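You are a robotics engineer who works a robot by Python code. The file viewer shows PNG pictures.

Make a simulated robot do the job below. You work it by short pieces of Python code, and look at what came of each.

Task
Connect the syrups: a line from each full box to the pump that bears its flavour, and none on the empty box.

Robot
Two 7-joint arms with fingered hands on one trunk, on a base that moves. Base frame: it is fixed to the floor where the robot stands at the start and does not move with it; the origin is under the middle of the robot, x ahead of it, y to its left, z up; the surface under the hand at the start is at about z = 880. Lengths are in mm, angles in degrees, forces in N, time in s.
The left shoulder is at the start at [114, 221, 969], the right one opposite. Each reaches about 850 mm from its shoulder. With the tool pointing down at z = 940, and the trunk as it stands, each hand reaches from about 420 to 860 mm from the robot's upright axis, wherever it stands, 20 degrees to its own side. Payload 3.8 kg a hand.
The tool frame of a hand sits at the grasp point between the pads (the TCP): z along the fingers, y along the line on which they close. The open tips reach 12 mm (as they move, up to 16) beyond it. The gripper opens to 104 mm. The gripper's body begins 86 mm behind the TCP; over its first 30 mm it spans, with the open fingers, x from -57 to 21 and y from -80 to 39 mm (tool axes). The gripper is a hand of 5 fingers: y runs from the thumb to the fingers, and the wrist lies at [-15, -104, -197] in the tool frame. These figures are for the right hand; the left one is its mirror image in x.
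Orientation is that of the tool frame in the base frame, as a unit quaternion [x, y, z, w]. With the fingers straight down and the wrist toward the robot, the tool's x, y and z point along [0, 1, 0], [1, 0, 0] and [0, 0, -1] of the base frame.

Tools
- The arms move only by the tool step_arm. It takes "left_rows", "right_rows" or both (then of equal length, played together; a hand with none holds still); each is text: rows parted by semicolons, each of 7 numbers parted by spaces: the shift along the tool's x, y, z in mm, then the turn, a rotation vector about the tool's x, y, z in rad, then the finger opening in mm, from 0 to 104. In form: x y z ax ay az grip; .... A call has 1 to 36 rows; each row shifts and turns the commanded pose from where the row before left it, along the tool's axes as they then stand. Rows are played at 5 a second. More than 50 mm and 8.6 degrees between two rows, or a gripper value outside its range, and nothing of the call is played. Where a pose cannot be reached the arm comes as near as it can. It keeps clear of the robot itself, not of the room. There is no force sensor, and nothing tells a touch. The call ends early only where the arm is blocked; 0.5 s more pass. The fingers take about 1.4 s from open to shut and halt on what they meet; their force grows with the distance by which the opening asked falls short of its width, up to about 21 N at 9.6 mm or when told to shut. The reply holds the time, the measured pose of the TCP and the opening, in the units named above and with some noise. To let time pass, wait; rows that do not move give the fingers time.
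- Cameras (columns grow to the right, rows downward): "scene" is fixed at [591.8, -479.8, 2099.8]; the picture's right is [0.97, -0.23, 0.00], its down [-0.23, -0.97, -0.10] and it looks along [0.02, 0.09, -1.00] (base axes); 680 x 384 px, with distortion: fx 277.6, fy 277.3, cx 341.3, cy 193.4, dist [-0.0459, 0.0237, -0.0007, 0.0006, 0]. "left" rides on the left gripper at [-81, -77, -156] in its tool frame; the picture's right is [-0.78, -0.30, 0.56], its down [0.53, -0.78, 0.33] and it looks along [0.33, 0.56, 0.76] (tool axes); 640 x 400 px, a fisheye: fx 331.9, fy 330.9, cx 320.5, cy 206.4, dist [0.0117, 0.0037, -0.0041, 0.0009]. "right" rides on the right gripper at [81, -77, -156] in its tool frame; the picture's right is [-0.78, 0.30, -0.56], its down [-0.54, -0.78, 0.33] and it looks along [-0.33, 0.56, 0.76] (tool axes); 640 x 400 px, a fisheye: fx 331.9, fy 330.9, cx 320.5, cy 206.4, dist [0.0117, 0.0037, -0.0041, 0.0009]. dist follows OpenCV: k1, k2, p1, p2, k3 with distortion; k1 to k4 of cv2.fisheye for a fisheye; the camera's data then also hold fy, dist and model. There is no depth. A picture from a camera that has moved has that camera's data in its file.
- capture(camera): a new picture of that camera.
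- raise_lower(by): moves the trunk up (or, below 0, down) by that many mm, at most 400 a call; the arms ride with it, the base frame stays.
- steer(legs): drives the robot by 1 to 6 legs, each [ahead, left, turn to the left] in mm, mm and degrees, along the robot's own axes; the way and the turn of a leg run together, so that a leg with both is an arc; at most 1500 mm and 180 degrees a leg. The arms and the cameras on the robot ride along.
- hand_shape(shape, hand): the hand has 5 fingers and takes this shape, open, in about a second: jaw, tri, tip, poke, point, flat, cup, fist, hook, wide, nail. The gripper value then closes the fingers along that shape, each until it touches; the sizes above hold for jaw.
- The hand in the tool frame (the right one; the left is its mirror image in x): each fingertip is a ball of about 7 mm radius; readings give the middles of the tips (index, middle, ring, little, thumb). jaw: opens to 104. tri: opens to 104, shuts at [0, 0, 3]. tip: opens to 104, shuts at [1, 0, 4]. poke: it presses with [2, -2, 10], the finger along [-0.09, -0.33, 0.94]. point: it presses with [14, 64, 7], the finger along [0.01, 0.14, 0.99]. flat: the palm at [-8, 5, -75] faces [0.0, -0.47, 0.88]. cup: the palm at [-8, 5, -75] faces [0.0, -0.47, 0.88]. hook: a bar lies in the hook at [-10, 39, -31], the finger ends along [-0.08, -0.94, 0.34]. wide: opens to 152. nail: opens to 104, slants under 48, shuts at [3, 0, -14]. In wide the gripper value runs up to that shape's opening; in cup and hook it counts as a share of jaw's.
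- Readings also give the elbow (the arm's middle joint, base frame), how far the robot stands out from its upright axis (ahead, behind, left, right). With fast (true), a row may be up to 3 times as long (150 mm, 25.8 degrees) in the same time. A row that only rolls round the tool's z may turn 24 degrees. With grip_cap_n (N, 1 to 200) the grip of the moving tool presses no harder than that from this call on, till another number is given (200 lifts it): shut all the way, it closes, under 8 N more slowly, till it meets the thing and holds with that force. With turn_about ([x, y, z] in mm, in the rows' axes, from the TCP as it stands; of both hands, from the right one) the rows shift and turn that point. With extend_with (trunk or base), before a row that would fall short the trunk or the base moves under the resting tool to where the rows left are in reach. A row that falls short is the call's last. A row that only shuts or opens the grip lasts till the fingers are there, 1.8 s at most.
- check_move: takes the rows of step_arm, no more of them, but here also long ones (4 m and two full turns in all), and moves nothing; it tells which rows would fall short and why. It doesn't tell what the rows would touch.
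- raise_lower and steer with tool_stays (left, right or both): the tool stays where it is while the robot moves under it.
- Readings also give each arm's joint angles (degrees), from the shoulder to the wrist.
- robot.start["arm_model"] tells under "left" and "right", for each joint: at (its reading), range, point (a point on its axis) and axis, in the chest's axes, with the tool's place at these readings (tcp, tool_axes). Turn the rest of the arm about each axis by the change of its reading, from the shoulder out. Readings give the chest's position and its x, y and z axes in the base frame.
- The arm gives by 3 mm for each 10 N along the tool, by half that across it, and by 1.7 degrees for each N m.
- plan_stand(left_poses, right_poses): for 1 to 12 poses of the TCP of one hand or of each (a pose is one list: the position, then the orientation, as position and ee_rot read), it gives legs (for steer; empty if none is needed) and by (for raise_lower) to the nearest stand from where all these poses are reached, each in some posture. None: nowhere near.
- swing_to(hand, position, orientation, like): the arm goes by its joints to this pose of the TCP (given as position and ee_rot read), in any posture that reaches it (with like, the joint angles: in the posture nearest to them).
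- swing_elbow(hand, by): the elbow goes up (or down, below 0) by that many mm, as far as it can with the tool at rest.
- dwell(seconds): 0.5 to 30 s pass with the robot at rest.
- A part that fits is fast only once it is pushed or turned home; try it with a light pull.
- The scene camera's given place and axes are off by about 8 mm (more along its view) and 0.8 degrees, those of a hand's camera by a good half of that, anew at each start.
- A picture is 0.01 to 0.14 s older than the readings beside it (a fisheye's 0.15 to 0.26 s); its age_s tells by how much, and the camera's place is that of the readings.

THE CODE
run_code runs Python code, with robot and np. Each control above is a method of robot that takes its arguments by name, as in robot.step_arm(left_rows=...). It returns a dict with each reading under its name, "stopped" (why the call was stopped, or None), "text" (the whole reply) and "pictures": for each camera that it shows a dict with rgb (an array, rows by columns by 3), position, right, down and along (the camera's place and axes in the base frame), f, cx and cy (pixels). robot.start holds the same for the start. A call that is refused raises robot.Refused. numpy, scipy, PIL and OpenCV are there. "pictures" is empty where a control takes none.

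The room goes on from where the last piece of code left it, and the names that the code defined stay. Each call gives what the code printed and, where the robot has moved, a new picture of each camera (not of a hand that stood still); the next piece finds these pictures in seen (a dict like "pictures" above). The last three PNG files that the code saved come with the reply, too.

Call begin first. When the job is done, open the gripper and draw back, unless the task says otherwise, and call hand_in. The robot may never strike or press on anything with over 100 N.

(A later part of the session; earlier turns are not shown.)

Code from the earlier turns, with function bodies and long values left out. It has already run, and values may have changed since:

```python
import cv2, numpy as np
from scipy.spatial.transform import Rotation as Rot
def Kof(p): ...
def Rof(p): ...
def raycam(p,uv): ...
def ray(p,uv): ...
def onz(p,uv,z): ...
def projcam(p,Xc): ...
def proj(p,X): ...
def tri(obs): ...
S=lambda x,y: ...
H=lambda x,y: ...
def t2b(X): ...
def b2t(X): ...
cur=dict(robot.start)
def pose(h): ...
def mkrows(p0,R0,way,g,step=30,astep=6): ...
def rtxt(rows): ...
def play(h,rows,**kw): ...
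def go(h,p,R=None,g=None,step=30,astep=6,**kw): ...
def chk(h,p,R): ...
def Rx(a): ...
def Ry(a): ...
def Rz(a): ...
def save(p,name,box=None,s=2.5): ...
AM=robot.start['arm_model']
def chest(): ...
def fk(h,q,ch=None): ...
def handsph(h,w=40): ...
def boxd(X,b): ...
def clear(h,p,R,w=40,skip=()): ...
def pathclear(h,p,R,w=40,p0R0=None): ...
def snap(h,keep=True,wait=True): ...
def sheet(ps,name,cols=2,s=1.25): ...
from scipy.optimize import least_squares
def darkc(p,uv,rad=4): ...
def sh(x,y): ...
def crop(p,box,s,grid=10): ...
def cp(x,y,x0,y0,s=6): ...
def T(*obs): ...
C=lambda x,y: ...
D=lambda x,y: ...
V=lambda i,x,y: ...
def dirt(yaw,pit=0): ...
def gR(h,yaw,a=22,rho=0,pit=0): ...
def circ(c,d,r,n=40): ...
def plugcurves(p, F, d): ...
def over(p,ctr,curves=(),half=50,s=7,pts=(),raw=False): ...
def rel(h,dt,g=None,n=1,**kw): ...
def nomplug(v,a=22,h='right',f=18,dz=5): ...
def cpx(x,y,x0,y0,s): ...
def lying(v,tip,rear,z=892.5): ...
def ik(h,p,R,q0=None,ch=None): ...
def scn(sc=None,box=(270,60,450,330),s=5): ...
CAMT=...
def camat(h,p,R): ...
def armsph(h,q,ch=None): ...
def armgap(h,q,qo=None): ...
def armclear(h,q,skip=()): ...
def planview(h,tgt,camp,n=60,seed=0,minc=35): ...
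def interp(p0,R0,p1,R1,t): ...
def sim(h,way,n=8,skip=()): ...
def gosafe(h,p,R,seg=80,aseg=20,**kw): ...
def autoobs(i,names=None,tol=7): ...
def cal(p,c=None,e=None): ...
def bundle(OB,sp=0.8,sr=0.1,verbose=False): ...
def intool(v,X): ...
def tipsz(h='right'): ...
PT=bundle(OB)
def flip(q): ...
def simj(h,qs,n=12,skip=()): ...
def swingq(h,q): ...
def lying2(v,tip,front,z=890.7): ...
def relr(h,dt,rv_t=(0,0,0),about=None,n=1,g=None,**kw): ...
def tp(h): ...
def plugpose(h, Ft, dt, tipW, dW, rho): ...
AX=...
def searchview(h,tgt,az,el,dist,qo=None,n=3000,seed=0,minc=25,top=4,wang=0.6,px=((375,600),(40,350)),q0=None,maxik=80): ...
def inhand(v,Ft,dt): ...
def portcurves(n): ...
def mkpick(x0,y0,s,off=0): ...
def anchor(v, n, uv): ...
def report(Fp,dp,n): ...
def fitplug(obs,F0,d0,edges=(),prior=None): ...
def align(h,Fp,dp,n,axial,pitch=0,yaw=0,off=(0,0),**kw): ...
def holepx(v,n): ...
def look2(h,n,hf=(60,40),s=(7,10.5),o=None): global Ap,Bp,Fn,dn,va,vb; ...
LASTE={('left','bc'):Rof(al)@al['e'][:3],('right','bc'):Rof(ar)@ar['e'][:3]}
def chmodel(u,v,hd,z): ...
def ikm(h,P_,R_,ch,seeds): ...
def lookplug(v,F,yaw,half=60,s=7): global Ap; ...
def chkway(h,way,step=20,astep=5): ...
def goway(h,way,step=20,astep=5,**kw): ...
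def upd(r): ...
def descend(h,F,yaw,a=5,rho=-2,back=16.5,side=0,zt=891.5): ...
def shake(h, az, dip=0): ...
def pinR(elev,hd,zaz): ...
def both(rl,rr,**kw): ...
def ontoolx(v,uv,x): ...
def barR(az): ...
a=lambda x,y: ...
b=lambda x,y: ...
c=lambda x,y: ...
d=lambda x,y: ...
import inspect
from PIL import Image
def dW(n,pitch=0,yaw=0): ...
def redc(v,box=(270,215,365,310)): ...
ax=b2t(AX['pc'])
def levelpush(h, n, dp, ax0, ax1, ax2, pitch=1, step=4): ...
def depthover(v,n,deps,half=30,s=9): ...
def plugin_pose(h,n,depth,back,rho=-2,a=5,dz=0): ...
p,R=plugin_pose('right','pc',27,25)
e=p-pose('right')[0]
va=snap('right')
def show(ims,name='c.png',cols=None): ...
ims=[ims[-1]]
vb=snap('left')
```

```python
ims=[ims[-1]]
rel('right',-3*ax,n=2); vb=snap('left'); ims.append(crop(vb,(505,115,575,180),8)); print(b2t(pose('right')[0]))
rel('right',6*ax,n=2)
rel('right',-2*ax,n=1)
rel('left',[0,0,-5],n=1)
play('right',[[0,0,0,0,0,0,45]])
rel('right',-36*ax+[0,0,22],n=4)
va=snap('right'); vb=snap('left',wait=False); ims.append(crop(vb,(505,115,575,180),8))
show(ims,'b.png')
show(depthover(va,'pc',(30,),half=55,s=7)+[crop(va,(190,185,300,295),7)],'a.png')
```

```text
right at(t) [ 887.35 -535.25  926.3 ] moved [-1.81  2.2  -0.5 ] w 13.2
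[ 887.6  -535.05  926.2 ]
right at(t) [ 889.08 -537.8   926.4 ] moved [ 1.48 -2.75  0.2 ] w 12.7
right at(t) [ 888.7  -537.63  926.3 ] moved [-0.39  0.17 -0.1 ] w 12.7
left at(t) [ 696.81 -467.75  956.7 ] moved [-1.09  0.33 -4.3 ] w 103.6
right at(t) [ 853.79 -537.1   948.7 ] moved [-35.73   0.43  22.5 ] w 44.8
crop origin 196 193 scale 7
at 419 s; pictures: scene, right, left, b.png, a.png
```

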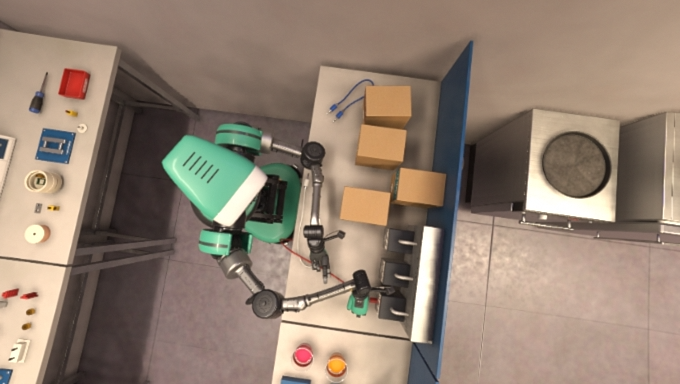

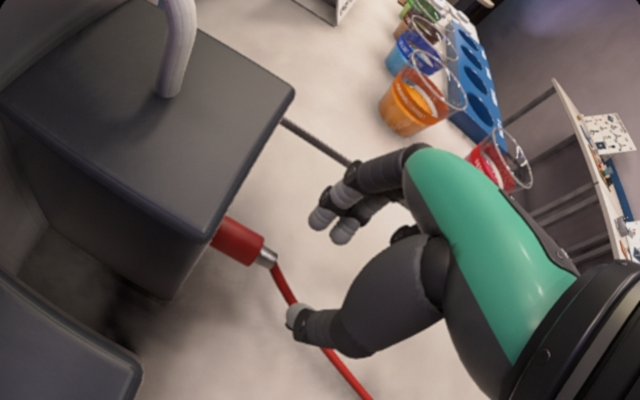

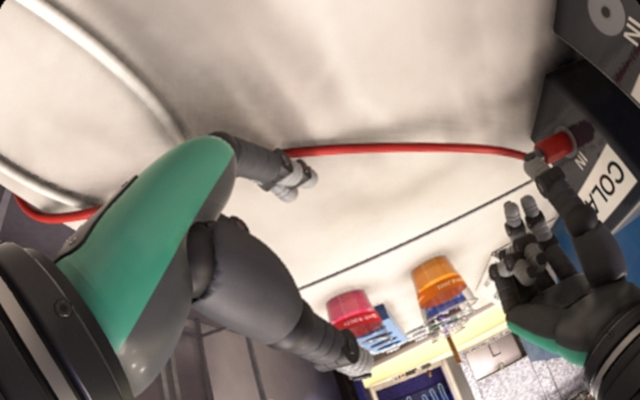

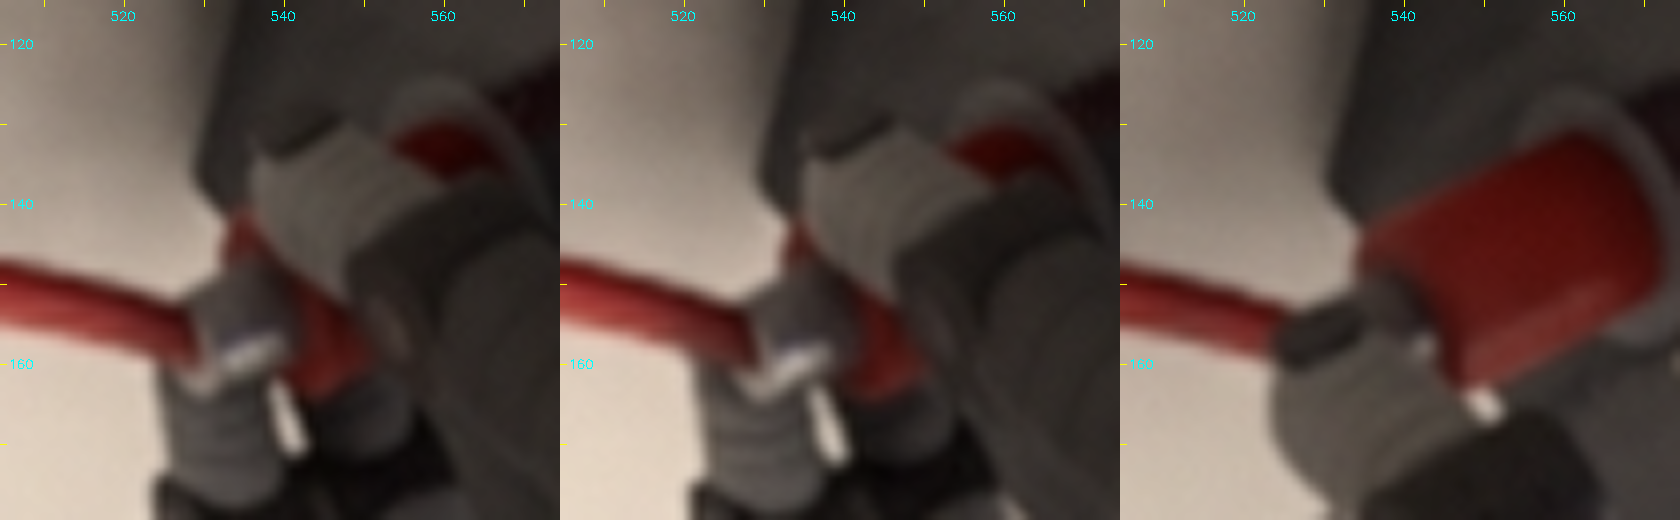

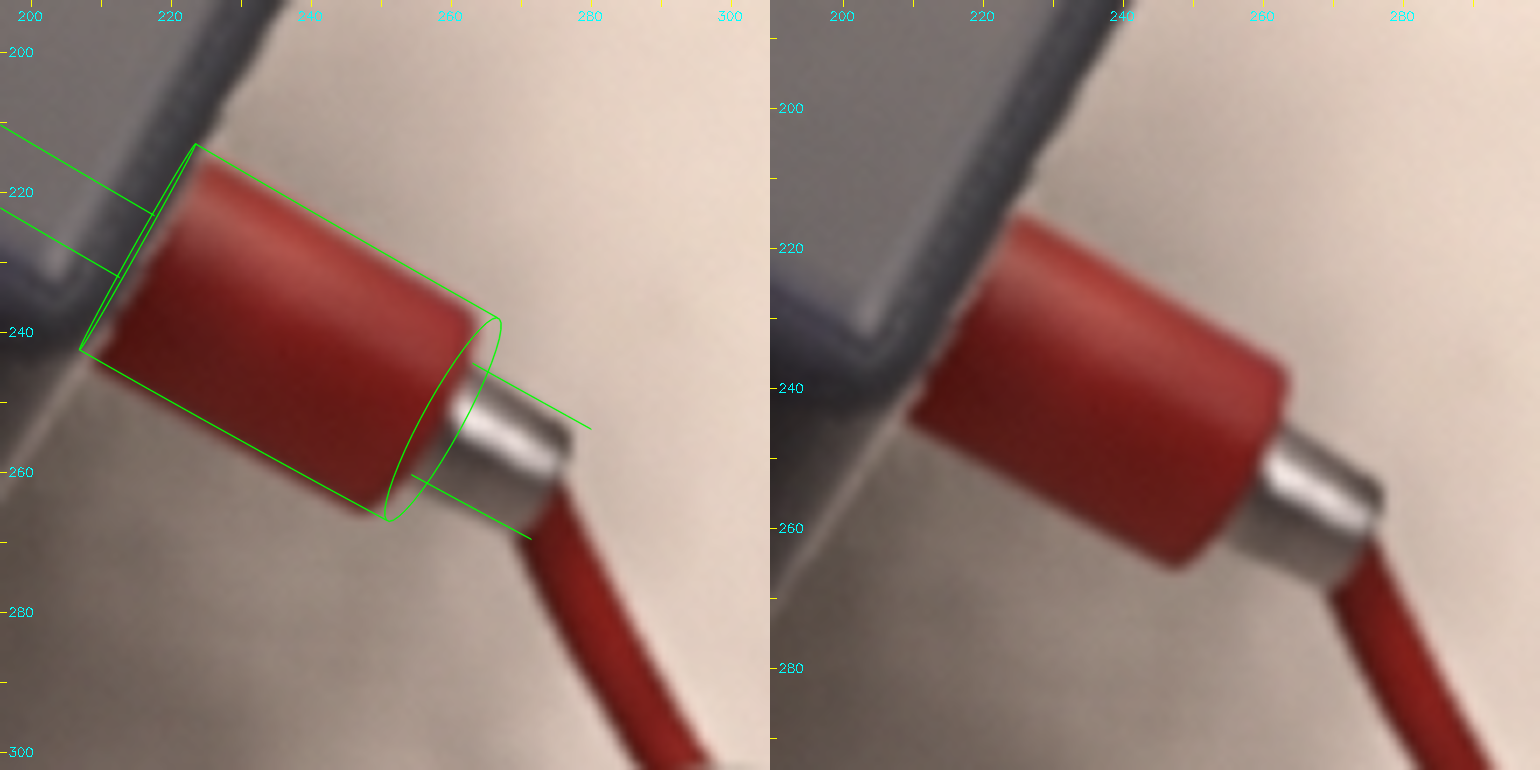

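```python
rel('right',[-30,0,30],n=2)
rel('left',[0,0,30],n=3)
r=upd(robot.raise_lower(by=200)); print(r['stopped'])
for h in ('left','right'): print(h,b2t(pose(h)[0]),cur[h+'_joint angles'],b2t(cur[h+'_elbow']))
print(b2t(cur['chest position']))
sc=scn()
```

```text
right at(t) [ 823.98 -535.91  978.5 ] moved [-29.92   0.94  30.  ] w 44.8
left at(t) [ 696.77 -468.2   984.6 ] moved [-0.02 -0.22 26.2 ] w 103.2
None
left [ 698.83 -468.26 1183.5 ] [86.3, -3.2, -73.3, 72.8, -99.3, 51.2, -2.6] [ 511.99   13.16 1215.5 ]
right [ 825.62 -537.95 1175.6 ] [95.8, 30.6, -67.9, 52.1, 34.9, -114.8, 96.0] [ 491.47 -508.77 1267.3 ]
[ 183.34 -166.77 1242.7 ]
at 424 s; pictures: scene, right, left, s.png
```

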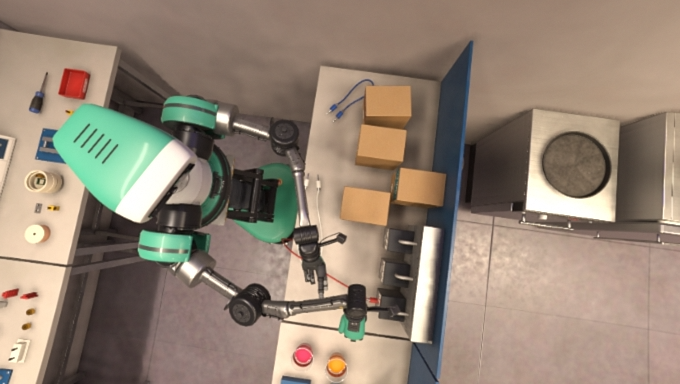

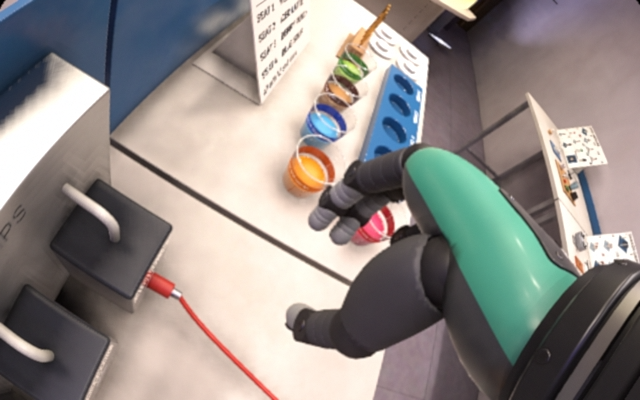

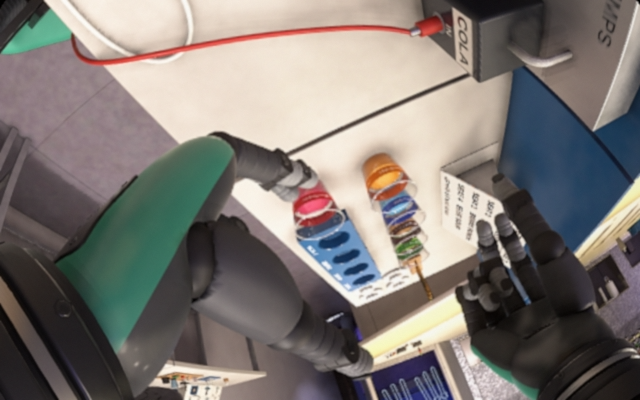

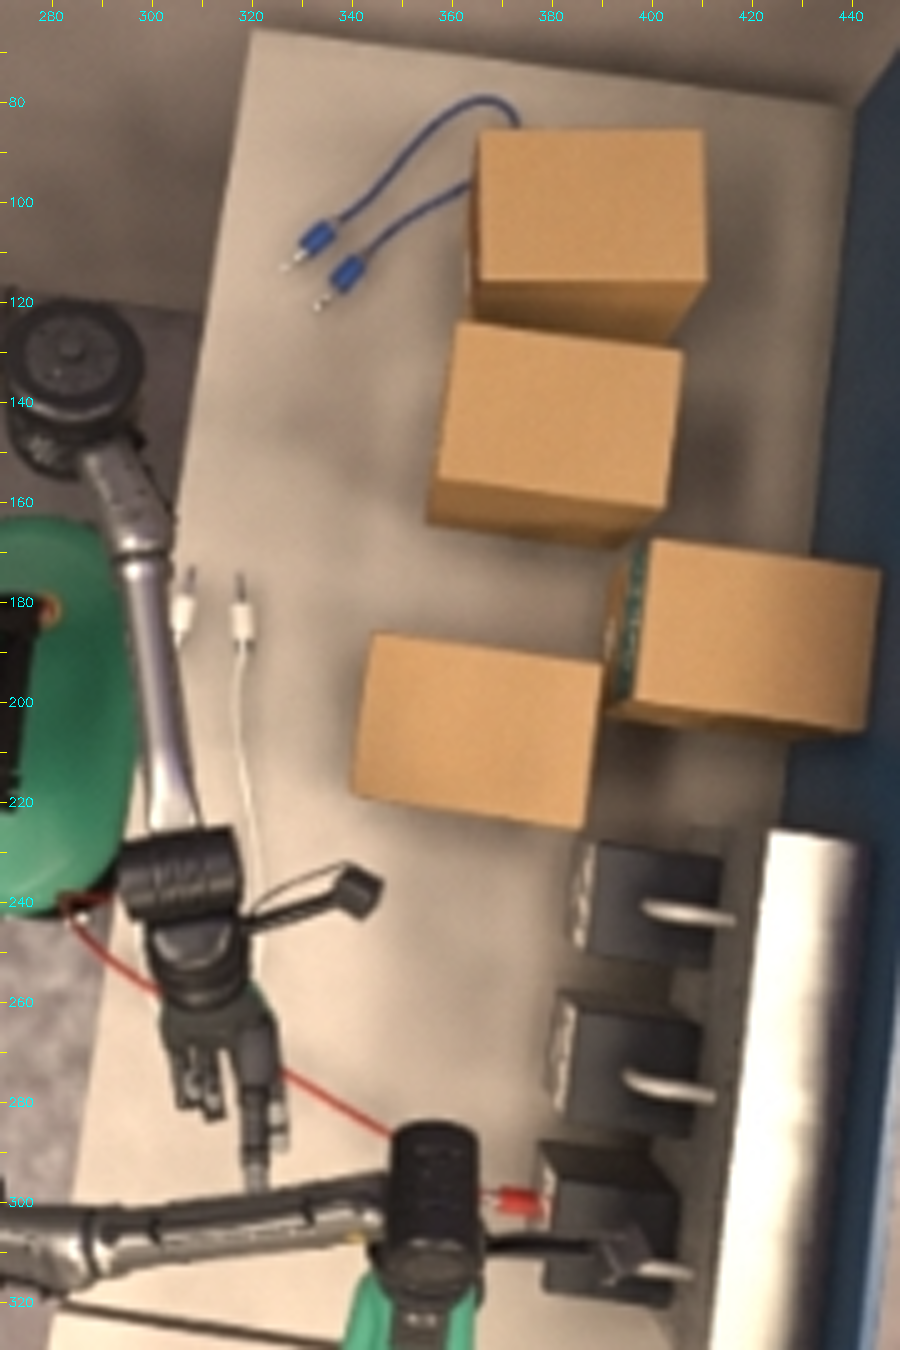

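```python
def allik(h,p,R,n=14,seed=0,ch=None):
    rng=np.random.default_rng(seed); rg=np.array(AM[h]['range']); out=[]
    for k in range(n):
        q0=np.array([rng.uniform(40,130),rng.uniform(0,70),rng.uniform(-110,-20),rng.uniform(30,120),rng.choice([-1,1])*rng.uniform(40,140),0,rng.uniform(-120,120)]); q0[5]=-np.sign(q0[4])*rng.uniform(40,100)
        q,e,el=ik(h,p,R,q0,ch)
        if e<0.5: out.append((q,el))
    for q,el in out: print('  ',q.round(),'elbow',el.round(),armclear(h,q) if ch is None else '', 'margin %.0f'%min((q-rg[:,0]).min(),(rg[:,1]-q).min()))
    return [o[0] for o in out]
print(AM['left']['range'])
print('pick'); s1=allik('left',t2b([550,-80,893]),gR('left',85,5,-2))
print('stage'); s2=allik('left',t2b([660,-50,893]),gR('left',0,5,-2))
FtL=np.array([-16.5,-1,2.3]); dtL=np.array([-1,0,0.08]); dtL/=np.linalg.norm(dtL)
for rho in (25,30,35,40):
    p,R=plugpose('left',FtL,dtL,PT['bt']+30*AX['bt'],AX['bt'],rho); print(rho,b2t(p),clear('left',p,R,17,skip=('tonic',)),'cam',b2t(p+R@[-81,-77,-156]),'wrist',b2t(p+R@[15,-104,-197]))
p,R=plugpose('left',FtL,dtL,PT['bt']+30*AX['bt'],AX['bt'],32); s3=allik('left',p,R)
```

```text
[[-66.0, 170.0], [-23.0, 147.0], [-147.0, 147.0], [2.0, 144.0], [-164.0, 164.0], [-115.0, 115.0], [-172.0, 172.0]]
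pick
   [ 78.  23. -96.  85. -72. 102.  59.] elbow [ 487.  148. 1165.] (np.float64(0.2), 'table') margin 13
   [  70.   24.  -86.   85.  100. -108. -119.] elbow [ 476.  149. 1134.] (np.float64(0.2), 'table') margin 7
   [  82.   23. -101.   85.  -69.   99.   58.] elbow [ 492.  146. 1181.] (np.float64(0.2), 'table') margin 16
   [ 67.  23. -82.  85. -83. 111.  61.] elbow [ 472.  147. 1122.] (np.float64(0.2), 'table') margin 4
   [  73.   24.  -89.   85.  102. -106. -120.] elbow [ 480.  149. 1144.] (np.float64(0.2), 'table') margin 9
   [  78.   23.  -96.   85.  107. -102. -121.] elbow [ 487.  148. 1164.] (np.float64(0.2), 'table') margin 13
   [ 71.  24. -87.  85. -79. 108.  61.] elbow [ 478.  149. 1138.] (np.float64(0.2), 'table') margin 7
   [  80.   23.  -99.   85.  110. -100. -121.] elbow [ 490.  147. 1174.] (np.float64(0.2), 'table') margin 15
   [  78.   23.  -96.   85.  107. -102. -121.] elbow [ 487.  148. 1164.] (np.float64(0.2), 'table') margin 13
   [ 66.  23. -80.  85. -84. 112.  61.] elbow [ 469.  146. 1117.] (np.float64(0.2), 'table') margin 3
   [ 65.  23. -78.  85. -85. 113.  61.] elbow [ 467.  145. 1112.] (np.float64(0.2), 'table') margin 2
   [ 65.  23. -78.  85. -85. 113.  61.] elbow [ 467.  145. 1112.] (np.float64(0.2), 'table') margin 2
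   [  87.   21. -109.   85.  -63.   95.   56.] elbow [ 498.  140. 1203.] (np.float64(0.2), 'table') margin 20
stage
   [  90.   16. -113.   88. -108.  103.  -15.] elbow [ 506.  115. 1215.] (np.float64(-29.1), 'lemon') margin 12
   [  80.   19. -100.   88. -119.  111.  -19.] elbow [ 496.  127. 1172.] (np.float64(-29.1), 'lemon') margin 4
   [  83.   19. -103.   88. -116.  109.  -18.] elbow [ 498.  125. 1183.] (np.float64(-29.1), 'lemon') margin 6
   [  78.   19.  -97.   88.   58. -113.  160.] elbow [ 492.  129. 1161.] (np.float64(-29.1), 'lemon') margin 2
   [  78.   19.  -97.   88.   58. -113.  160.] elbow [ 492.  129. 1161.] (np.float64(-29.1), 'lemon') margin 2
   [  78.   19.  -97.   88. -122.  113.  -20.] elbow [ 492.  129. 1161.] (np.float64(-29.1), 'lemon') margin 2
   [  91.   16. -113.   88. -107.  102.  -15.] elbow [ 506.  114. 1218.] (np.float64(-29.1), 'lemon') margin 13
   [  78.   19.  -97.   88. -122.  113.  -20.] elbow [ 492.  129. 1161.] (np.float64(-29.1), 'lemon') margin 2
   [  78.   19.  -97.   88. -122.  113.  -20.] elbow [ 492.  129. 1161.] (np.float64(-29.1), 'lemon') margin 2
   [  82.   19. -102.   88. -117.  110.  -18.] elbow [ 497.  126. 1178.] (np.float64(-29.1), 'lemon') margin 5
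   [  98.   12. -122.   88.   81.  -96.  167.] elbow [ 510.   98. 1249.] (np.float64(-29.1), 'lemon') margin 5
25 [906.97 -60.69 924.76] [(np.float64(3.7), 'lemon', 12), (np.float64(5.6), 'empty', 6)] cam [ 975.24  -63.22 1104.09] wrist [ 876.11  -71.93 1145.6 ]
30 [906.97 -60.66 924.64] [(np.float64(3.6), 'empty', 6), (np.float64(9.2), 'lemon', 12)] cam [ 975.51  -47.55 1103.41] wrist [ 876.44  -52.6  1145.67]
35 [906.97 -60.63 924.52] [(np.float64(-1.2), 'empty', 15), (np.float64(14.9), 'lemon', 12)] cam [ 975.78  -32.   1101.36] wrist [ 876.78  -33.34 1144.06]
40 [906.97 -60.62 924.4 ] [(np.float64(-6.5), 'empty', 15), (np.float64(19.1), 'lemon', 11)] cam [ 976.05  -16.69 1097.97] wrist [ 877.11  -14.3  1140.77]
at 424 s; pictures: none, as the robot has not moved
```

```python
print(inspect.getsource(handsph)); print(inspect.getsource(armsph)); print(CAMT)
p,R=plugpose('left',FtL,dtL,PT['bt']+30*AX['bt'],AX['bt'],27.5)
for q0 in ([90,16,-113,88,-108,103,-15],[90,16,-90,60,-108,70,-15]):
    qL,e,el=ik('left',p,R,q0); print(qL.round(),e,el,armclear('left',qL))
print(b2t(AX['bt']),b2t(AX['bl']),b2t(AX['be']),b2t(AX['pl']),b2t(AX['pt']))
res=searchview('right',b2t(PT['bt']),(-96.5,-93.5),(3,42),(230,480),qo=qL,n=6000,minc=10,top=8,wang=0.3)
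```

```text
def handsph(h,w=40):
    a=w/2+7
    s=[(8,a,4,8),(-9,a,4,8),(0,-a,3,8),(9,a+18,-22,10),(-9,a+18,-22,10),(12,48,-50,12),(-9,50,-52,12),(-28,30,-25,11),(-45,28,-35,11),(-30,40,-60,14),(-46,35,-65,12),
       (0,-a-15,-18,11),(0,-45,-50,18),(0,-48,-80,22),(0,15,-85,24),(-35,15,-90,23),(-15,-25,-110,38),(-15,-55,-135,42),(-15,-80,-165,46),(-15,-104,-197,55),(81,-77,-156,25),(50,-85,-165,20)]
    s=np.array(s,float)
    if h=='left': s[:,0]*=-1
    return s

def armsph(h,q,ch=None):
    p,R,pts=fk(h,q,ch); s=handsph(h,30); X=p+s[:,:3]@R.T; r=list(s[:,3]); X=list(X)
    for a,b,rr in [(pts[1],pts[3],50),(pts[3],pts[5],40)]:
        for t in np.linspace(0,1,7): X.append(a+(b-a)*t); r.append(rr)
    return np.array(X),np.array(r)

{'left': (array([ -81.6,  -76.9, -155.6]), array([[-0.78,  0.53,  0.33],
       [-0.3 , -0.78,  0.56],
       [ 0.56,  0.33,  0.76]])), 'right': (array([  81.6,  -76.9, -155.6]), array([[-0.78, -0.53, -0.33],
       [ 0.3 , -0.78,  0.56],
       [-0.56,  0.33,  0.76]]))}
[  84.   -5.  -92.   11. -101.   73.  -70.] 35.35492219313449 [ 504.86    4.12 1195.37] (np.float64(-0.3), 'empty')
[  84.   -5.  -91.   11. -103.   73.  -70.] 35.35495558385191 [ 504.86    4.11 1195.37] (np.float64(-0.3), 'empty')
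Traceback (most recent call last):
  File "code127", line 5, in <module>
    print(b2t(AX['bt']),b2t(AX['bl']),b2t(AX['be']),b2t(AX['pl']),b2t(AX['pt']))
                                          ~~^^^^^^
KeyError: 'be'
at 424 s; pictures: none, as the robot has not moved
```

```python
import time
print(b2t(AX['bt']),b2t(AX['bl']),b2t(AX['pl']),b2t(AX['pt']))
bx=cur['robot x, y, heading']; BU,BV,_=b2t([bx[0],bx[1],0]); BH=bx[2]+21; print(BU,BV,BH, b2t(chmodel(BU,BV,BH,1242.7)[0]), b2t(cur['chest position']))
def bestik(h,p,R,q0,ch=None):
    # largest joint margin
    rg=np.array(AM[h]['range']); q0=np.array(q0,float)
    def res(q):
        a,b,_=fk(h,q,ch); m=np.minimum(q-rg[:,0],rg[:,1]-q)
        return np.r_[a-p,200*Rot.from_matrix(R.T@b).as_rotvec(),0.002*(q-q0),0.02*np.maximum(30-m,0)]
    s=least_squares(res,np.clip(q0,rg[:,0]+.1,rg[:,1]-.1),bounds=(rg[:,0],rg[:,1]),max_nfev=60)
    return s.x,np.linalg.norm(s.fun[:6]),b2t(fk(h,s.x,ch)[2][3])
pH,RH=plugpose('left',FtL,dtL,PT['bt']+30*AX['bt'],AX['bt'],27.5)
for z in (1040,1080,1120,1160):
    ch=chmodel(BU,BV,BH,z); print(z)
    for nm,p,R,q0 in (('pick',t2b([550,-80,893]),gR('left',85,5,-2),[90,16,-110,88,-70,100,60]),('home',pH,RH,[100,10,-100,40,-100,80,-60])):
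        q,e,el=bestik('left',p,R,q0,ch); print('  ',nm,q.round(),'%.1f'%e,el.round())
```

```text
[ 1.   -0.02  0.  ] [ 1.   -0.02  0.  ] [ 1.   -0.01  0.  ] [ 1.   -0.01  0.  ]
194.08175928332412 -170.4698527995195 1.0 [ 184.82 -170.63 1242.7 ] [ 183.34 -166.77 1242.7 ]
1040
   pick [ 136.   28. -112.  107.  -34.   98.   65.] 0.0 [ 522.  171. 1151.]
   home [121.   3. -99.  29. -87.  98. -66.] 0.0 [ 570.   44. 1093.]
1080
   pick [ 127.   27. -113.  105.  -40.   96.   63.] 0.0 [ 521.  166. 1167.]
   home [112.  -5. -97.  12. -91.  95. -73.] 0.4 [ 555.    0. 1107.]
1120
   pick [ 122.   24. -119.  101.  -41.   92.   58.] 0.0 [ 515.  151. 1202.]
   home [104.  -6. -92.  11. -97.  90. -73.] 7.9 [ 541.   -1. 1128.]
1160
   pick [ 112.   23. -119.   96.  -47.   91.   57.] 0.0 [ 512.  145. 1211.]
   home [ 97.  -5. -95.  11. -96.  84. -72.] 16.1 [ 529.   -0. 1150.]
at 424 s; pictures: none, as the robot has not moved
```

```python
Rw=gR('left',85,5,-2); pw=t2b([552,-85,990])
p0,R0=pose('left'); pm,Rm=interp(p0,R0,pw,Rw,0.6); pm[2]=1130
sim('left',[(pm,Rm),(pw,Rw)])
print(chkway('left',[(pm,Rm),(pw,Rw)]))
```

```text
to [ 610.73 -238.31 1130.  ] ikerr 0.0 gap 60 (np.float64(110.0), 'lemon') elbow vmax 100 q [ 97.  13. -76.  90. -75.  99.  48.]
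to [552. -85. 990.] ikerr 0.0 gap 175 (np.float64(72.2), 'lemon') elbow vmax 156 q [ 85.  25. -90.  90. -65. 110.  66.]
True
at 424 s; pictures: scene
```

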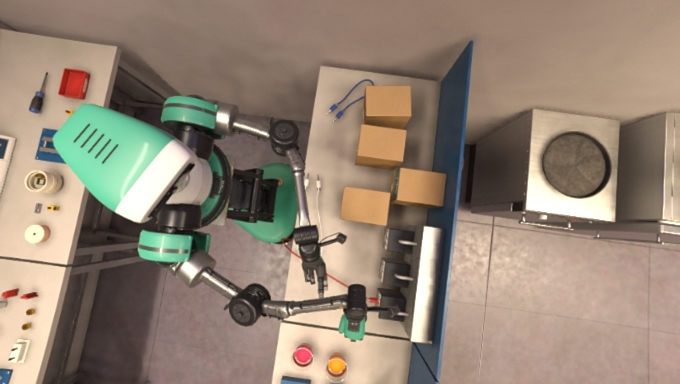

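```python
goway('left',[(pm,Rm,60),(pw,Rw,45)],step=30,astep=6)
goway('left',[(t2b([552,-85,945]),Rw)],step=15)
v=snap('left'); Image.fromarray(v['rgb']).resize((1280,800),Image.LANCZOS).save('a.png')
lookplug(v,np.array([550,-60,890.7]),88,half=80,s=5)
```

```text
left at [552.16 -86.47 992.8 ] err [ 0.16 -1.47  2.8 ] ang 0.23 elbow [ 498.19  155.14 1230.4 ] q [91.2, 24.6, -97.1, 90.1, -59.7, 105.4, 63.7]
left at [552.16 -80.89 943.7 ] err [ 0.16  4.11 -1.3 ] ang 0.40 elbow [ 493.42  151.38 1207.9 ] q [87.2, 23.8, -99.9, 88.2, -64.2, 102.0, 61.0]
crop origin 303 180 scale 5
at 430 s; pictures: scene, left, a.png, c.png
```

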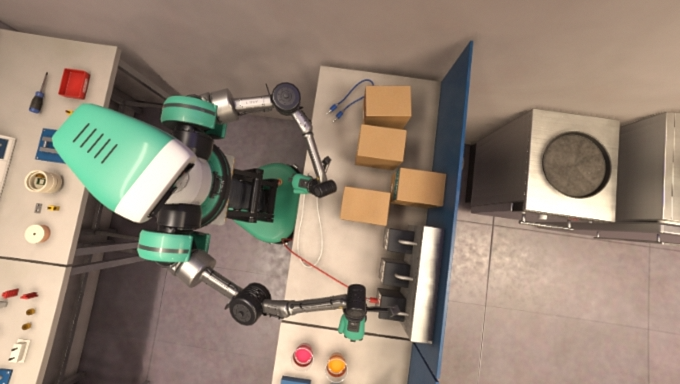

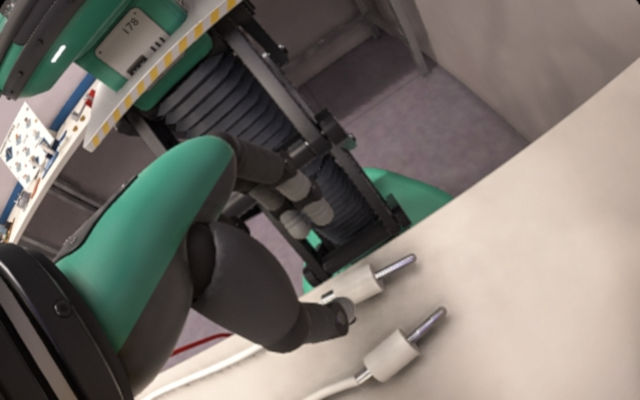

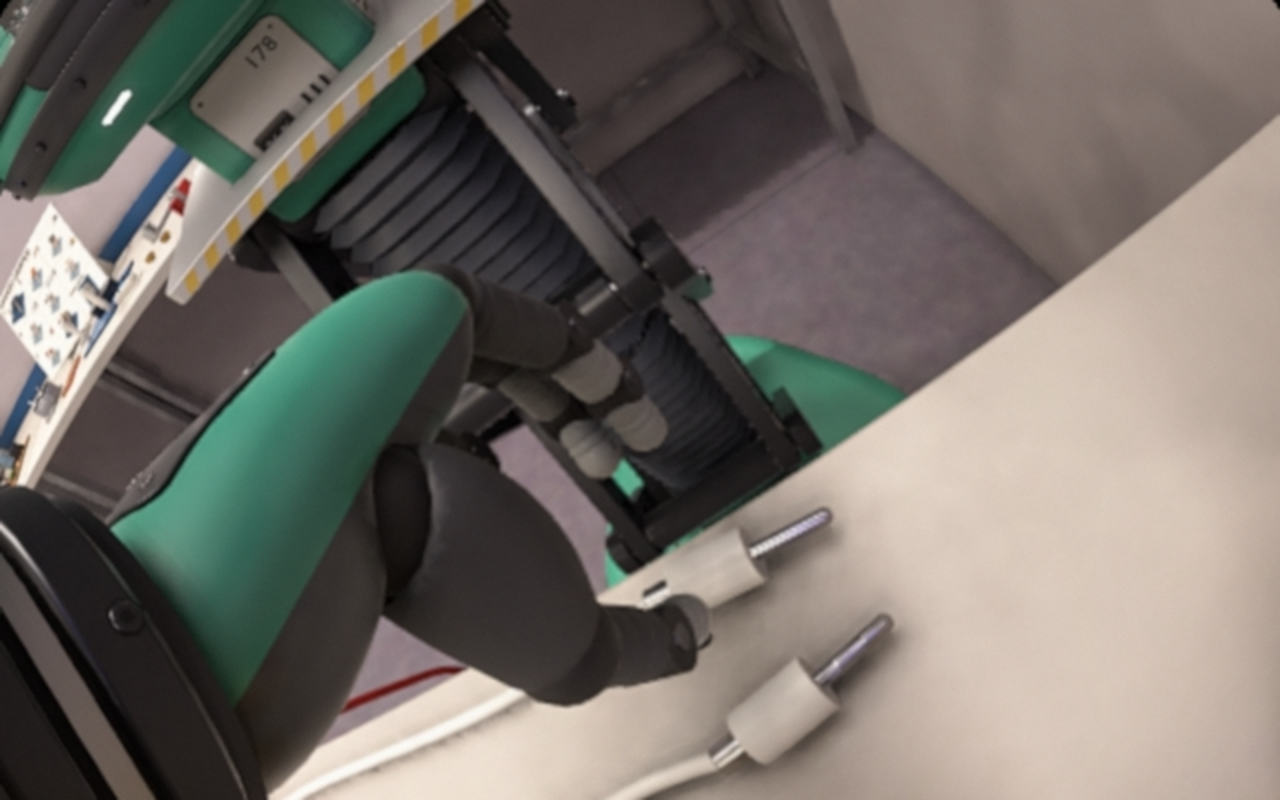

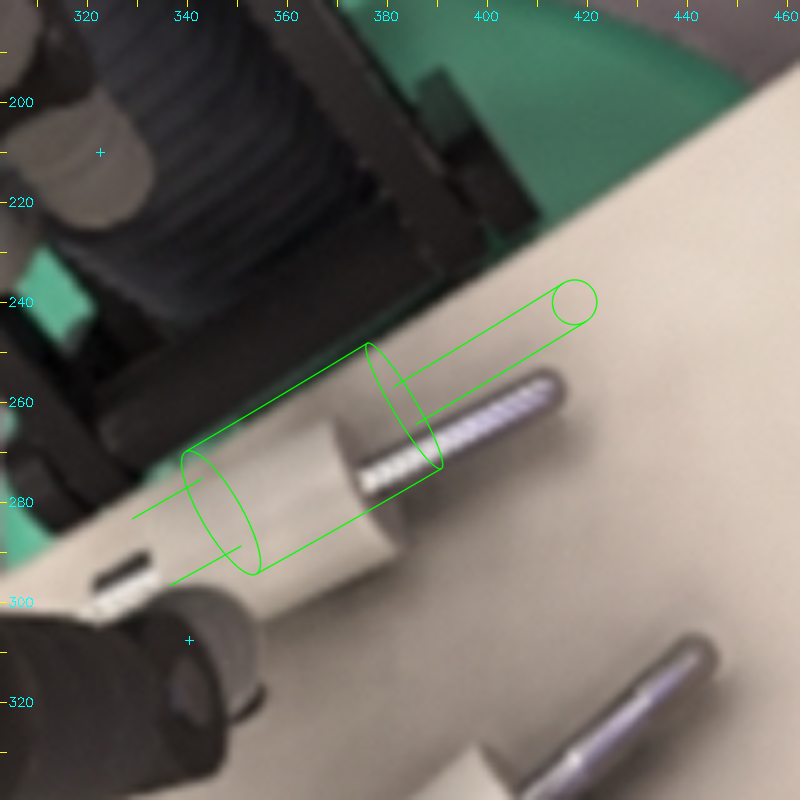

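```python
Fw1,yw1=lying2(v,Ap(543,390),Ap(365,486)); Fw2,yw2=lying2(v,(440.8,311.6),(408.8,340)); print(Fw1,yw1,Fw2,yw2)
for by in (-110,-105):
    r=upd(robot.raise_lower(by=by,tool_stays='left')); print(r['stopped'])
    for h in ('left','right'): print(h,b2t(pose(h)[0]),cur[h+'_joint angles'],b2t(cur[h+'_elbow']))
    print(b2t(cur['chest position']))
    if r['stopped']: break
p0,R0=pose('left')
pM,RM=plugpose('left',FtL,dtL,PT['bt']-200*AX['bt']+[0,0,5],AX['bt'],27.5)
way=[(t2b([560,-85,925]),Rw),(t2b([620,-62,930]),gR('left',25,5,15)),(pM,RM),(pH,RH)]
sim('left',way); print(chkway('left',way))
```

```text
len 27.3911813141058
len 26.415162056246366
[557.07 -69.83 890.7 ] 85.58284635138486 [606.07 -69.89 890.7 ] 101.7042267064727
None
left [550.88 -82.57 945.1 ] [101.3, 28.4, -91.0, 99.3, -53.7, 109.1, 72.6] [ 519.2   170.17 1138.4 ]
right [ 824.12 -538.21 1070.4 ] [109.8, 39.4, -84.1, 65.2, 51.9, -115.3, 105.1] [ 497.49 -547.05 1177.  ]
[ 214.35 -165.79 1134.2 ]
None
left [550.66 -82.55 945.4 ] [120.4, 29.4, -80.7, 104.3, -37.2, 115.2, 85.9] [ 554.85  178.6  1064.  ]
right [ 824.03 -537.71  966.1 ] [133.0, 47.1, -100.3, 79.3, 66.4, -115.2, 112.9] [ 505.42 -574.96 1088.5 ]
[ 260.96 -165.26 1015.8 ]
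to [560. -85. 925.] ikerr 0.0 gap 217 (np.float64(16.6), 'lemon') elbow vmax 180 q [122.  29. -86. 104. -38. 112.  81.]
to [620. -62. 930.] ikerr 0.0 gap 211 (np.float64(23.3), 'lemon') elbow vmax 195 q [139.  33. -96. 114. -62. 113.  16.]
to [677.01 -56.66 929.7 ] ikerr 0.0 gap 249 (np.float64(26.4), 'table') elbow vmax 235 q [134.  42. -92. 112. -74. 104. -21.]
to [906.97 -60.67 924.7 ] ikerr 0.0 gap 255 (np.float64(0.3), 'tonic') elbow vmax 224 q [125.   6. -98.  34. -86. 101. -63.]
True
at 434 s; pictures: scene, right
```

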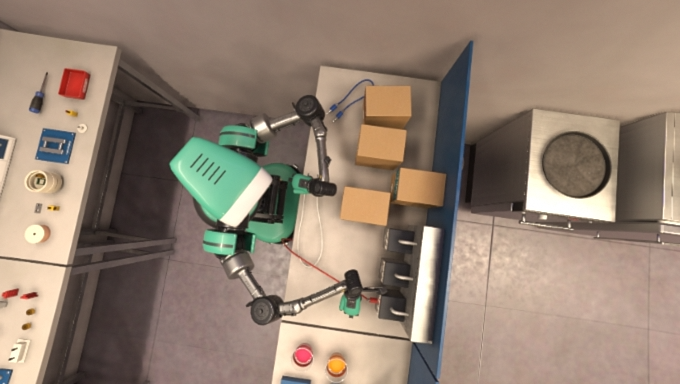

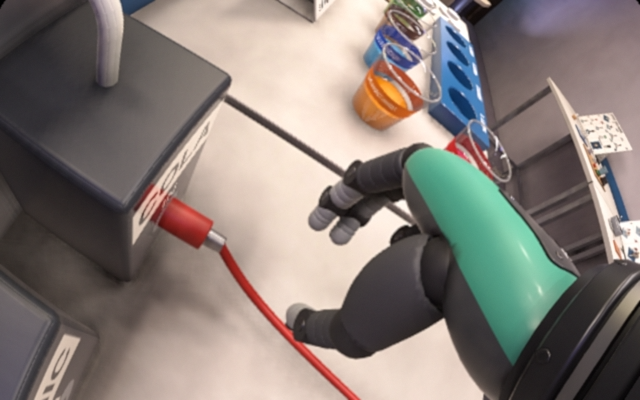

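```python
r=upd(robot.swing_elbow(hand='left',by=70)); print(r['stopped'],cur['left_joint angles'],b2t(cur['left_elbow']),b2t(pose('left')[0]))
qL,e,el=ik('left',pH,RH,[125,6,-98,34,-86,101,-63]); print(qL.round(),e)
res=searchview('right',b2t(PT['bt']),(-96.5,-93.5),(3,42),(230,480),qo=qL,n=6000,minc=10,top=8,wang=0.3)
```

```text
None [136.5, 29.4, -98.9, 104.3, -30.2, 107.8, 74.0] [ 531.14  180.64 1129.1 ] [552.62 -81.79 944.5 ]
[125.   5. -98.  33. -86. 101. -63.] 0.00017259070682462961
az -94 el 40 D 305 ang 69 [ 820.03 -258.96  953.64] [ 56. 184.] [115.  34. -75.  67. 105. -98.  92.] gap 156 (np.float64(12.9), 'lemon')
az -94 el 31 D 315 ang 65 [ 822.52 -261.32  929.95] [ 58. 261.] [113.  40. -77.  75. 107. -91. 109.] gap 168 (np.float64(13.8), 'lemon')
az -95 el 36 D 308 ang 73 [ 823.69 -276.44  931.88] [ 41. 175.] [113.  38. -76.  70. 104. -93.  84.] gap 174 (np.float64(21.1), 'table')
az -94 el 30 D 311 ang 98 [ 782.62 -268.26  945.27] [98. 46.] [ 104.   36.  -67.   61.  120. -102.   71.] gap 189 (np.float64(15.5), 'table')
az -96 el 20 D 330 ang 103 [ 745.79 -266.64  967.99] [61. 64.] [101.  46. -69.  73. 140. -97.  96.] gap 212 (np.float64(10.4), 'pumps')
az -96 el 34 D 333 ang 66 [ 834.17 -260.34  944.47] [ 94. 262.] [113.  43. -77.  80. 105. -84. 110.] gap 162 (np.float64(13.2), 'lemon')
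az -96 el 29 D 329 ang 100 [ 766.38 -262.23  971.19] [117.  43.] [103.  41. -66.  68. 128. -98.  82.] gap 192 (np.float64(17.1), 'lemon')
az -96 el 32 D 332 ang 93 [ 813.66 -263.8   946.01] [128. 111.] [104.  41. -67.  70. 115. -87.  71.] gap 169 (np.float64(20.5), 'lemon')
695 candidates
at 436 s; pictures: scene
```

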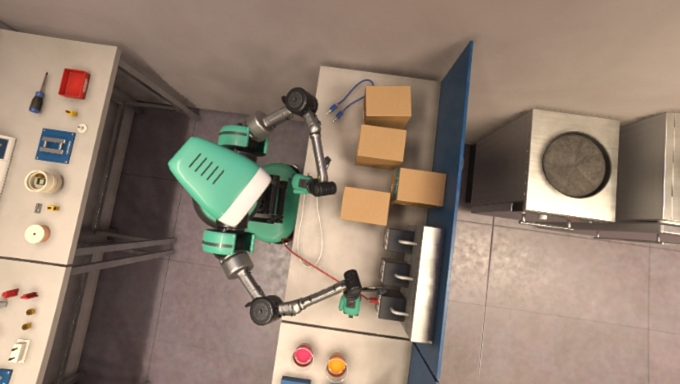

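```python
res=searchview('right',b2t(PT['bt']),(-96,-94.8),(20,33),(320,380),qo=qL,n=5000,minc=22,top=6,wang=0.8,px=((420,580),(80,300)),seed=2)
for r_ in res[:3]:
    print(b2t(r_['p']+r_['R']@CAMT['right'][0]))
    p0,R0=pose('right'); pm,Rm=interp(p0,R0,r_['p'],r_['R'],0.5); pm=pm+t2b([-20,0,40])
    sim('right',[(pm,Rm),(r_['p'],r_['R'])]); print(chkway('right',[(pm,Rm),(r_['p'],r_['R'])]))
```

```text
az -95 el 27 D 355 ang 66 [ 803.61 -277.58  950.41] [ 75. 294.] [115.  45. -79.  79. 115. -93. 126.] gap 187 (np.float64(30.0), 'lemon')
az -95 el 30 D 341 ang 80 [ 788.69 -275.43  961.17] [ 65. 155.] [110.  43. -73.  73. 119. -96.  97.] gap 197 (np.float64(32.9), 'lemon')
az -95 el 32 D 356 ang 61 [ 827.09 -288.56  952.02] [ 77. 292.] [116.  44. -79.  78. 106. -91. 115.] gap 188 (np.float64(38.8), 'table')
az -96 el 26 D 339 ang 90 [ 771.71 -270.51  961.04] [ 74. 113.] [106.  45. -71.  74. 127. -94.  95.] gap 199 (np.float64(25.9), 'table')
az -95 el 28 D 346 ang 82 [ 792.03 -274.18  956.16] [ 75. 165.] [109.  45. -73.  75. 120. -92.  98.] gap 194 (np.float64(29.2), 'table')
az -96 el 26 D 339 ang 94 [ 771.79 -273.39  958.29] [88. 86.] [104.  44. -69.  72. 127. -95.  87.] gap 200 (np.float64(22.6), 'table')
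152 candidates
[ 894.71 -376.47 1087.17]
to [ 793.67 -407.11  996.7 ] ikerr 0.0 gap 216 (np.float64(72.7), 'table') elbow vmax -571 q [ 135.   46.  -94.   78.   99. -111.  122.]
to [ 803.61 -277.58  950.41] ikerr 0.0 gap 187 (np.float64(30.0), 'lemon') elbow vmax -569 q [120.  45. -86.  79. 118. -90. 125.]
True
[ 898.06 -356.08 1096.51]
to [ 786.21 -406.04 1002.09] ikerr 0.0 gap 219 (np.float64(73.2), 'table') elbow vmax -576 q [ 133.   48.  -90.   78.  100. -110.  108.]
to [ 788.69 -275.43  961.17] ikerr 0.0 gap 175 (np.float64(32.9), 'lemon') elbow vmax -563 q [115.  44. -80.  73. 124. -93.  96.]
True
[ 898.22 -362.12 1114.23]
to [ 805.41 -412.6   997.51] ikerr 0.0 gap 210 (np.float64(72.9), 'table') elbow vmax -574 q [ 134.   46.  -91.   80.   93. -109.  117.]
to [ 827.09 -288.56  952.02] ikerr 0.0 gap 197 (np.float64(38.8), 'table') elbow vmax -564 q [120.  44. -84.  78. 109. -89. 114.]
True
at 436 s; pictures: scene
```

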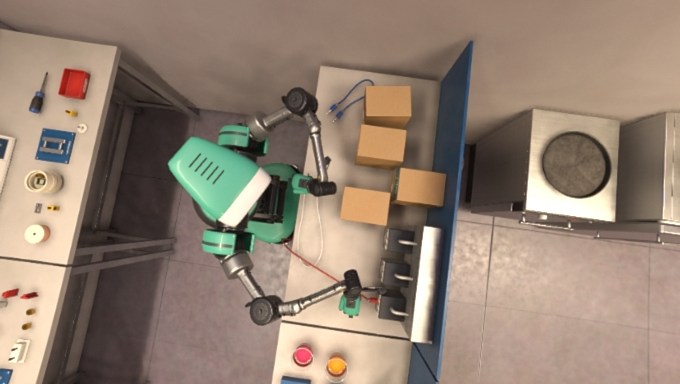

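```python
W=res[1]; p0,R0=pose('right'); pm,Rm=interp(p0,R0,W['p'],W['R'],0.5); pm=pm+t2b([-20,0,40])
goway('right',[(p0+t2b([-15,0,25]),R0,25),(pm,Rm,10),(W['p'],W['R'],10)],step=20,astep=5)
vb=snap('right'); Image.fromarray(vb['rgb']).resize((1280,800),Image.LANCZOS).save('a.png')
Fq=PT['bt']-42*AX['bt']
show([over(vb,PT['bt'],plugcurves(cal(vb),Fq,AX['bt'])+portcurves('bt'),half=45,s=9),over(vb,PT['bt'],half=45,s=9)])
```

```text
right at [ 788.1  -275.57  961.7 ] err [-0.59 -0.15  0.53] ang 0.26 elbow [ 527.41 -566.95 1055.2 ] q [122.0, 44.6, -90.2, 73.3, 129.5, -89.9, 93.9]
crop origin 18 108 scale 9
crop origin 18 108 scale 9
at 441 s; pictures: scene, right, a.png, c.png
```

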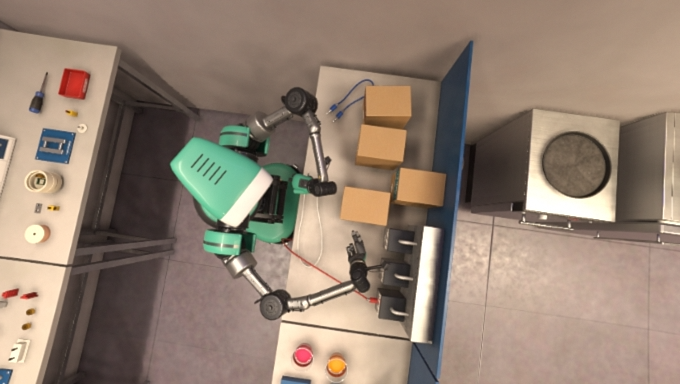

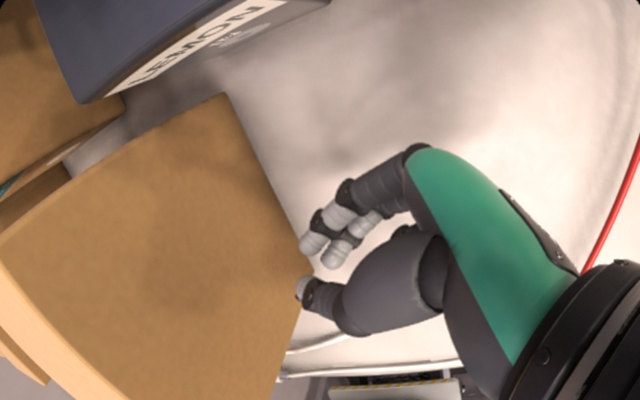

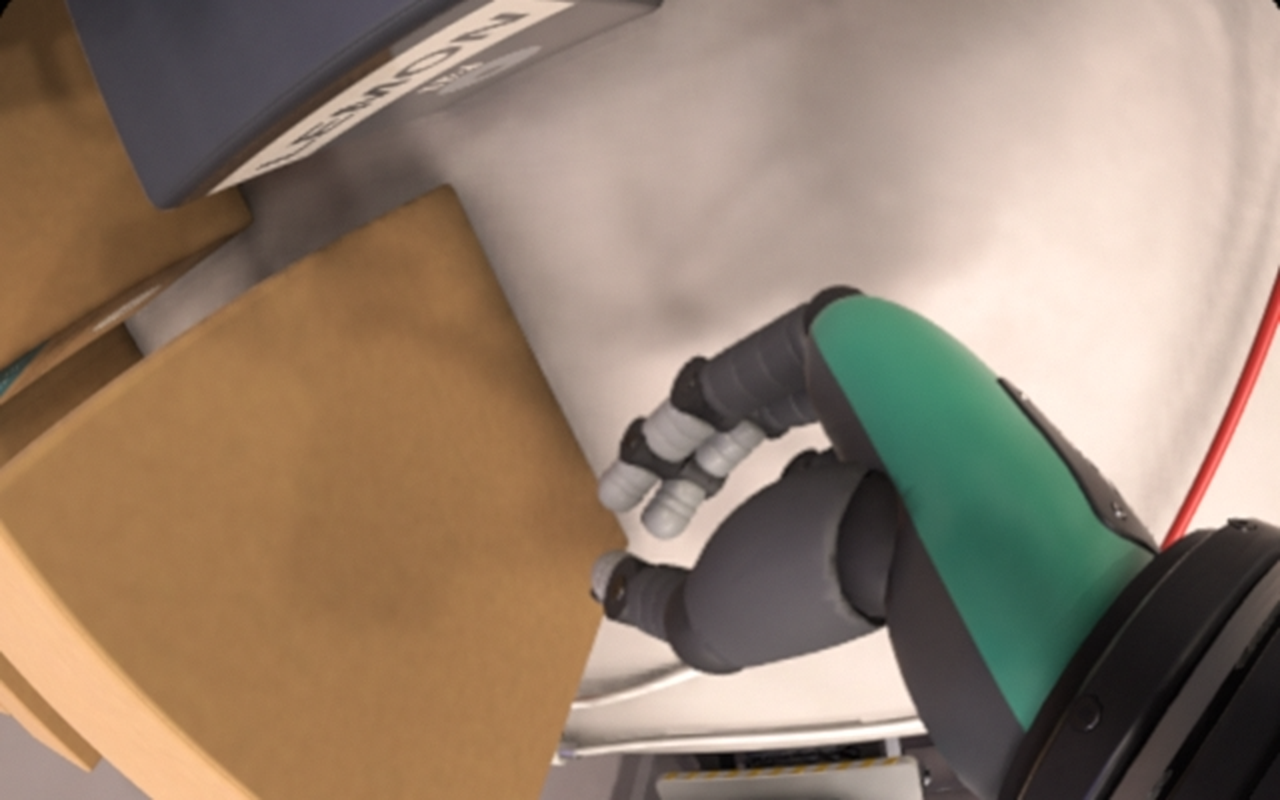

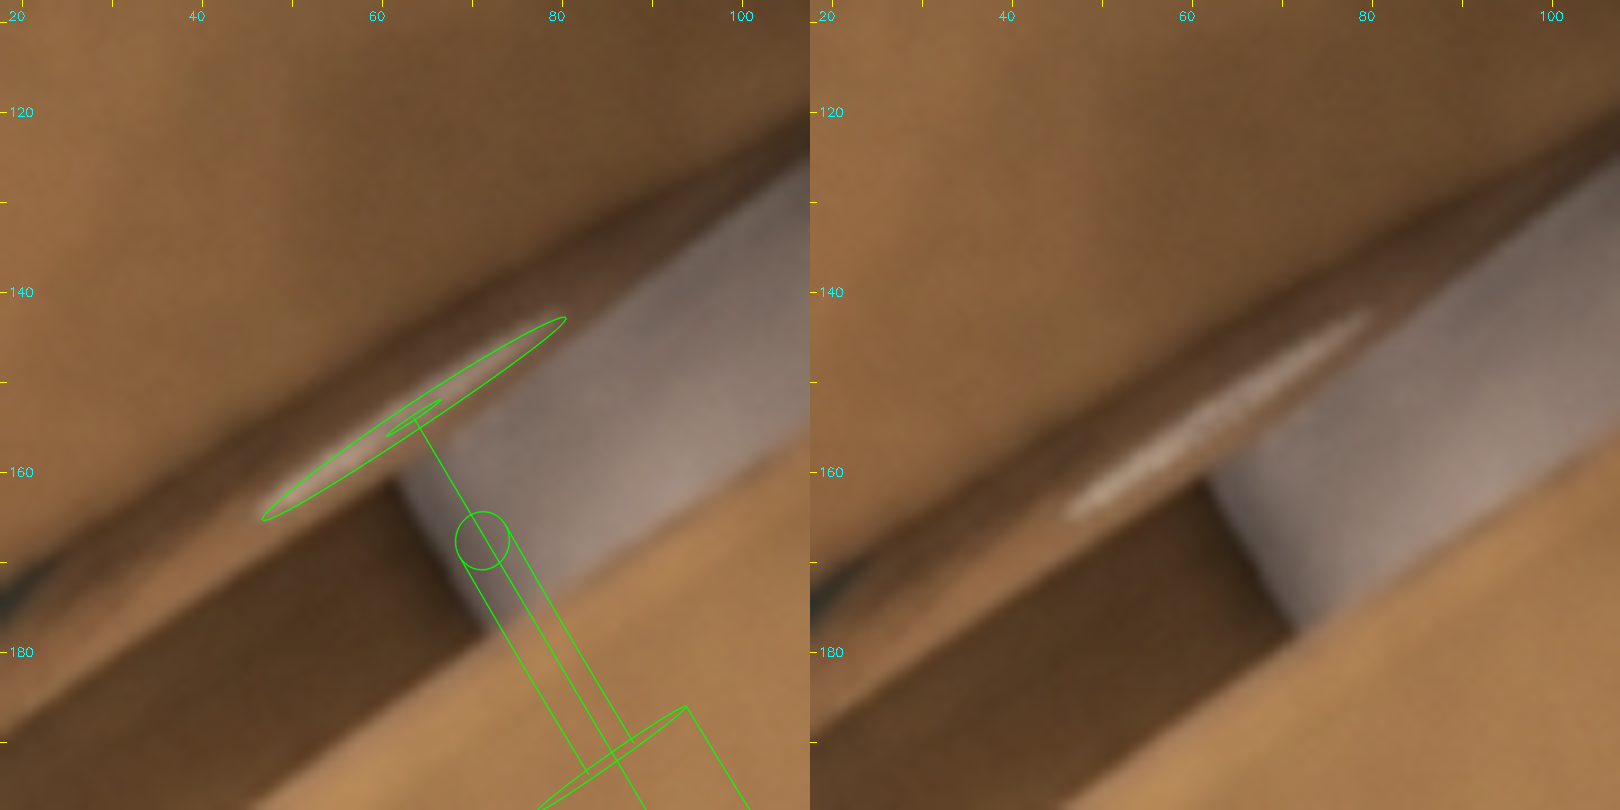

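```python
LASTE['right','bt']=np.zeros(3)
Ft,dt=FtL.copy(),dtL.copy()
RHO=27.5
pM,RM=plugpose('left',Ft,dt,PT['bt']-200*AX['bt']+[0,0,5],AX['bt'],RHO)
pN,RN=plugpose('left',Ft,dt,PT['bt']-110*AX['bt'],AX['bt'],RHO)
goway('left',[(t2b([620,-62,935]),gR('left',25,5,15),17),(pM,RM,17)],step=20,astep=6)
va=snap('left'); Image.fromarray(va['rgb']).resize((1280,800),Image.LANCZOS).save('a.png')
scn(box=(290,120,430,260),s=7)
```

```text
left at [674.88 -57.35 928.2 ] err [-2.13 -0.7  -1.5 ] ang 0.31 elbow [ 493.98  232.25 1124.4 ] q [141.6, 41.8, -100.2, 112.0, -70.7, 99.6, -22.0]
at 445 s; pictures: scene, left, a.png, s.png
```

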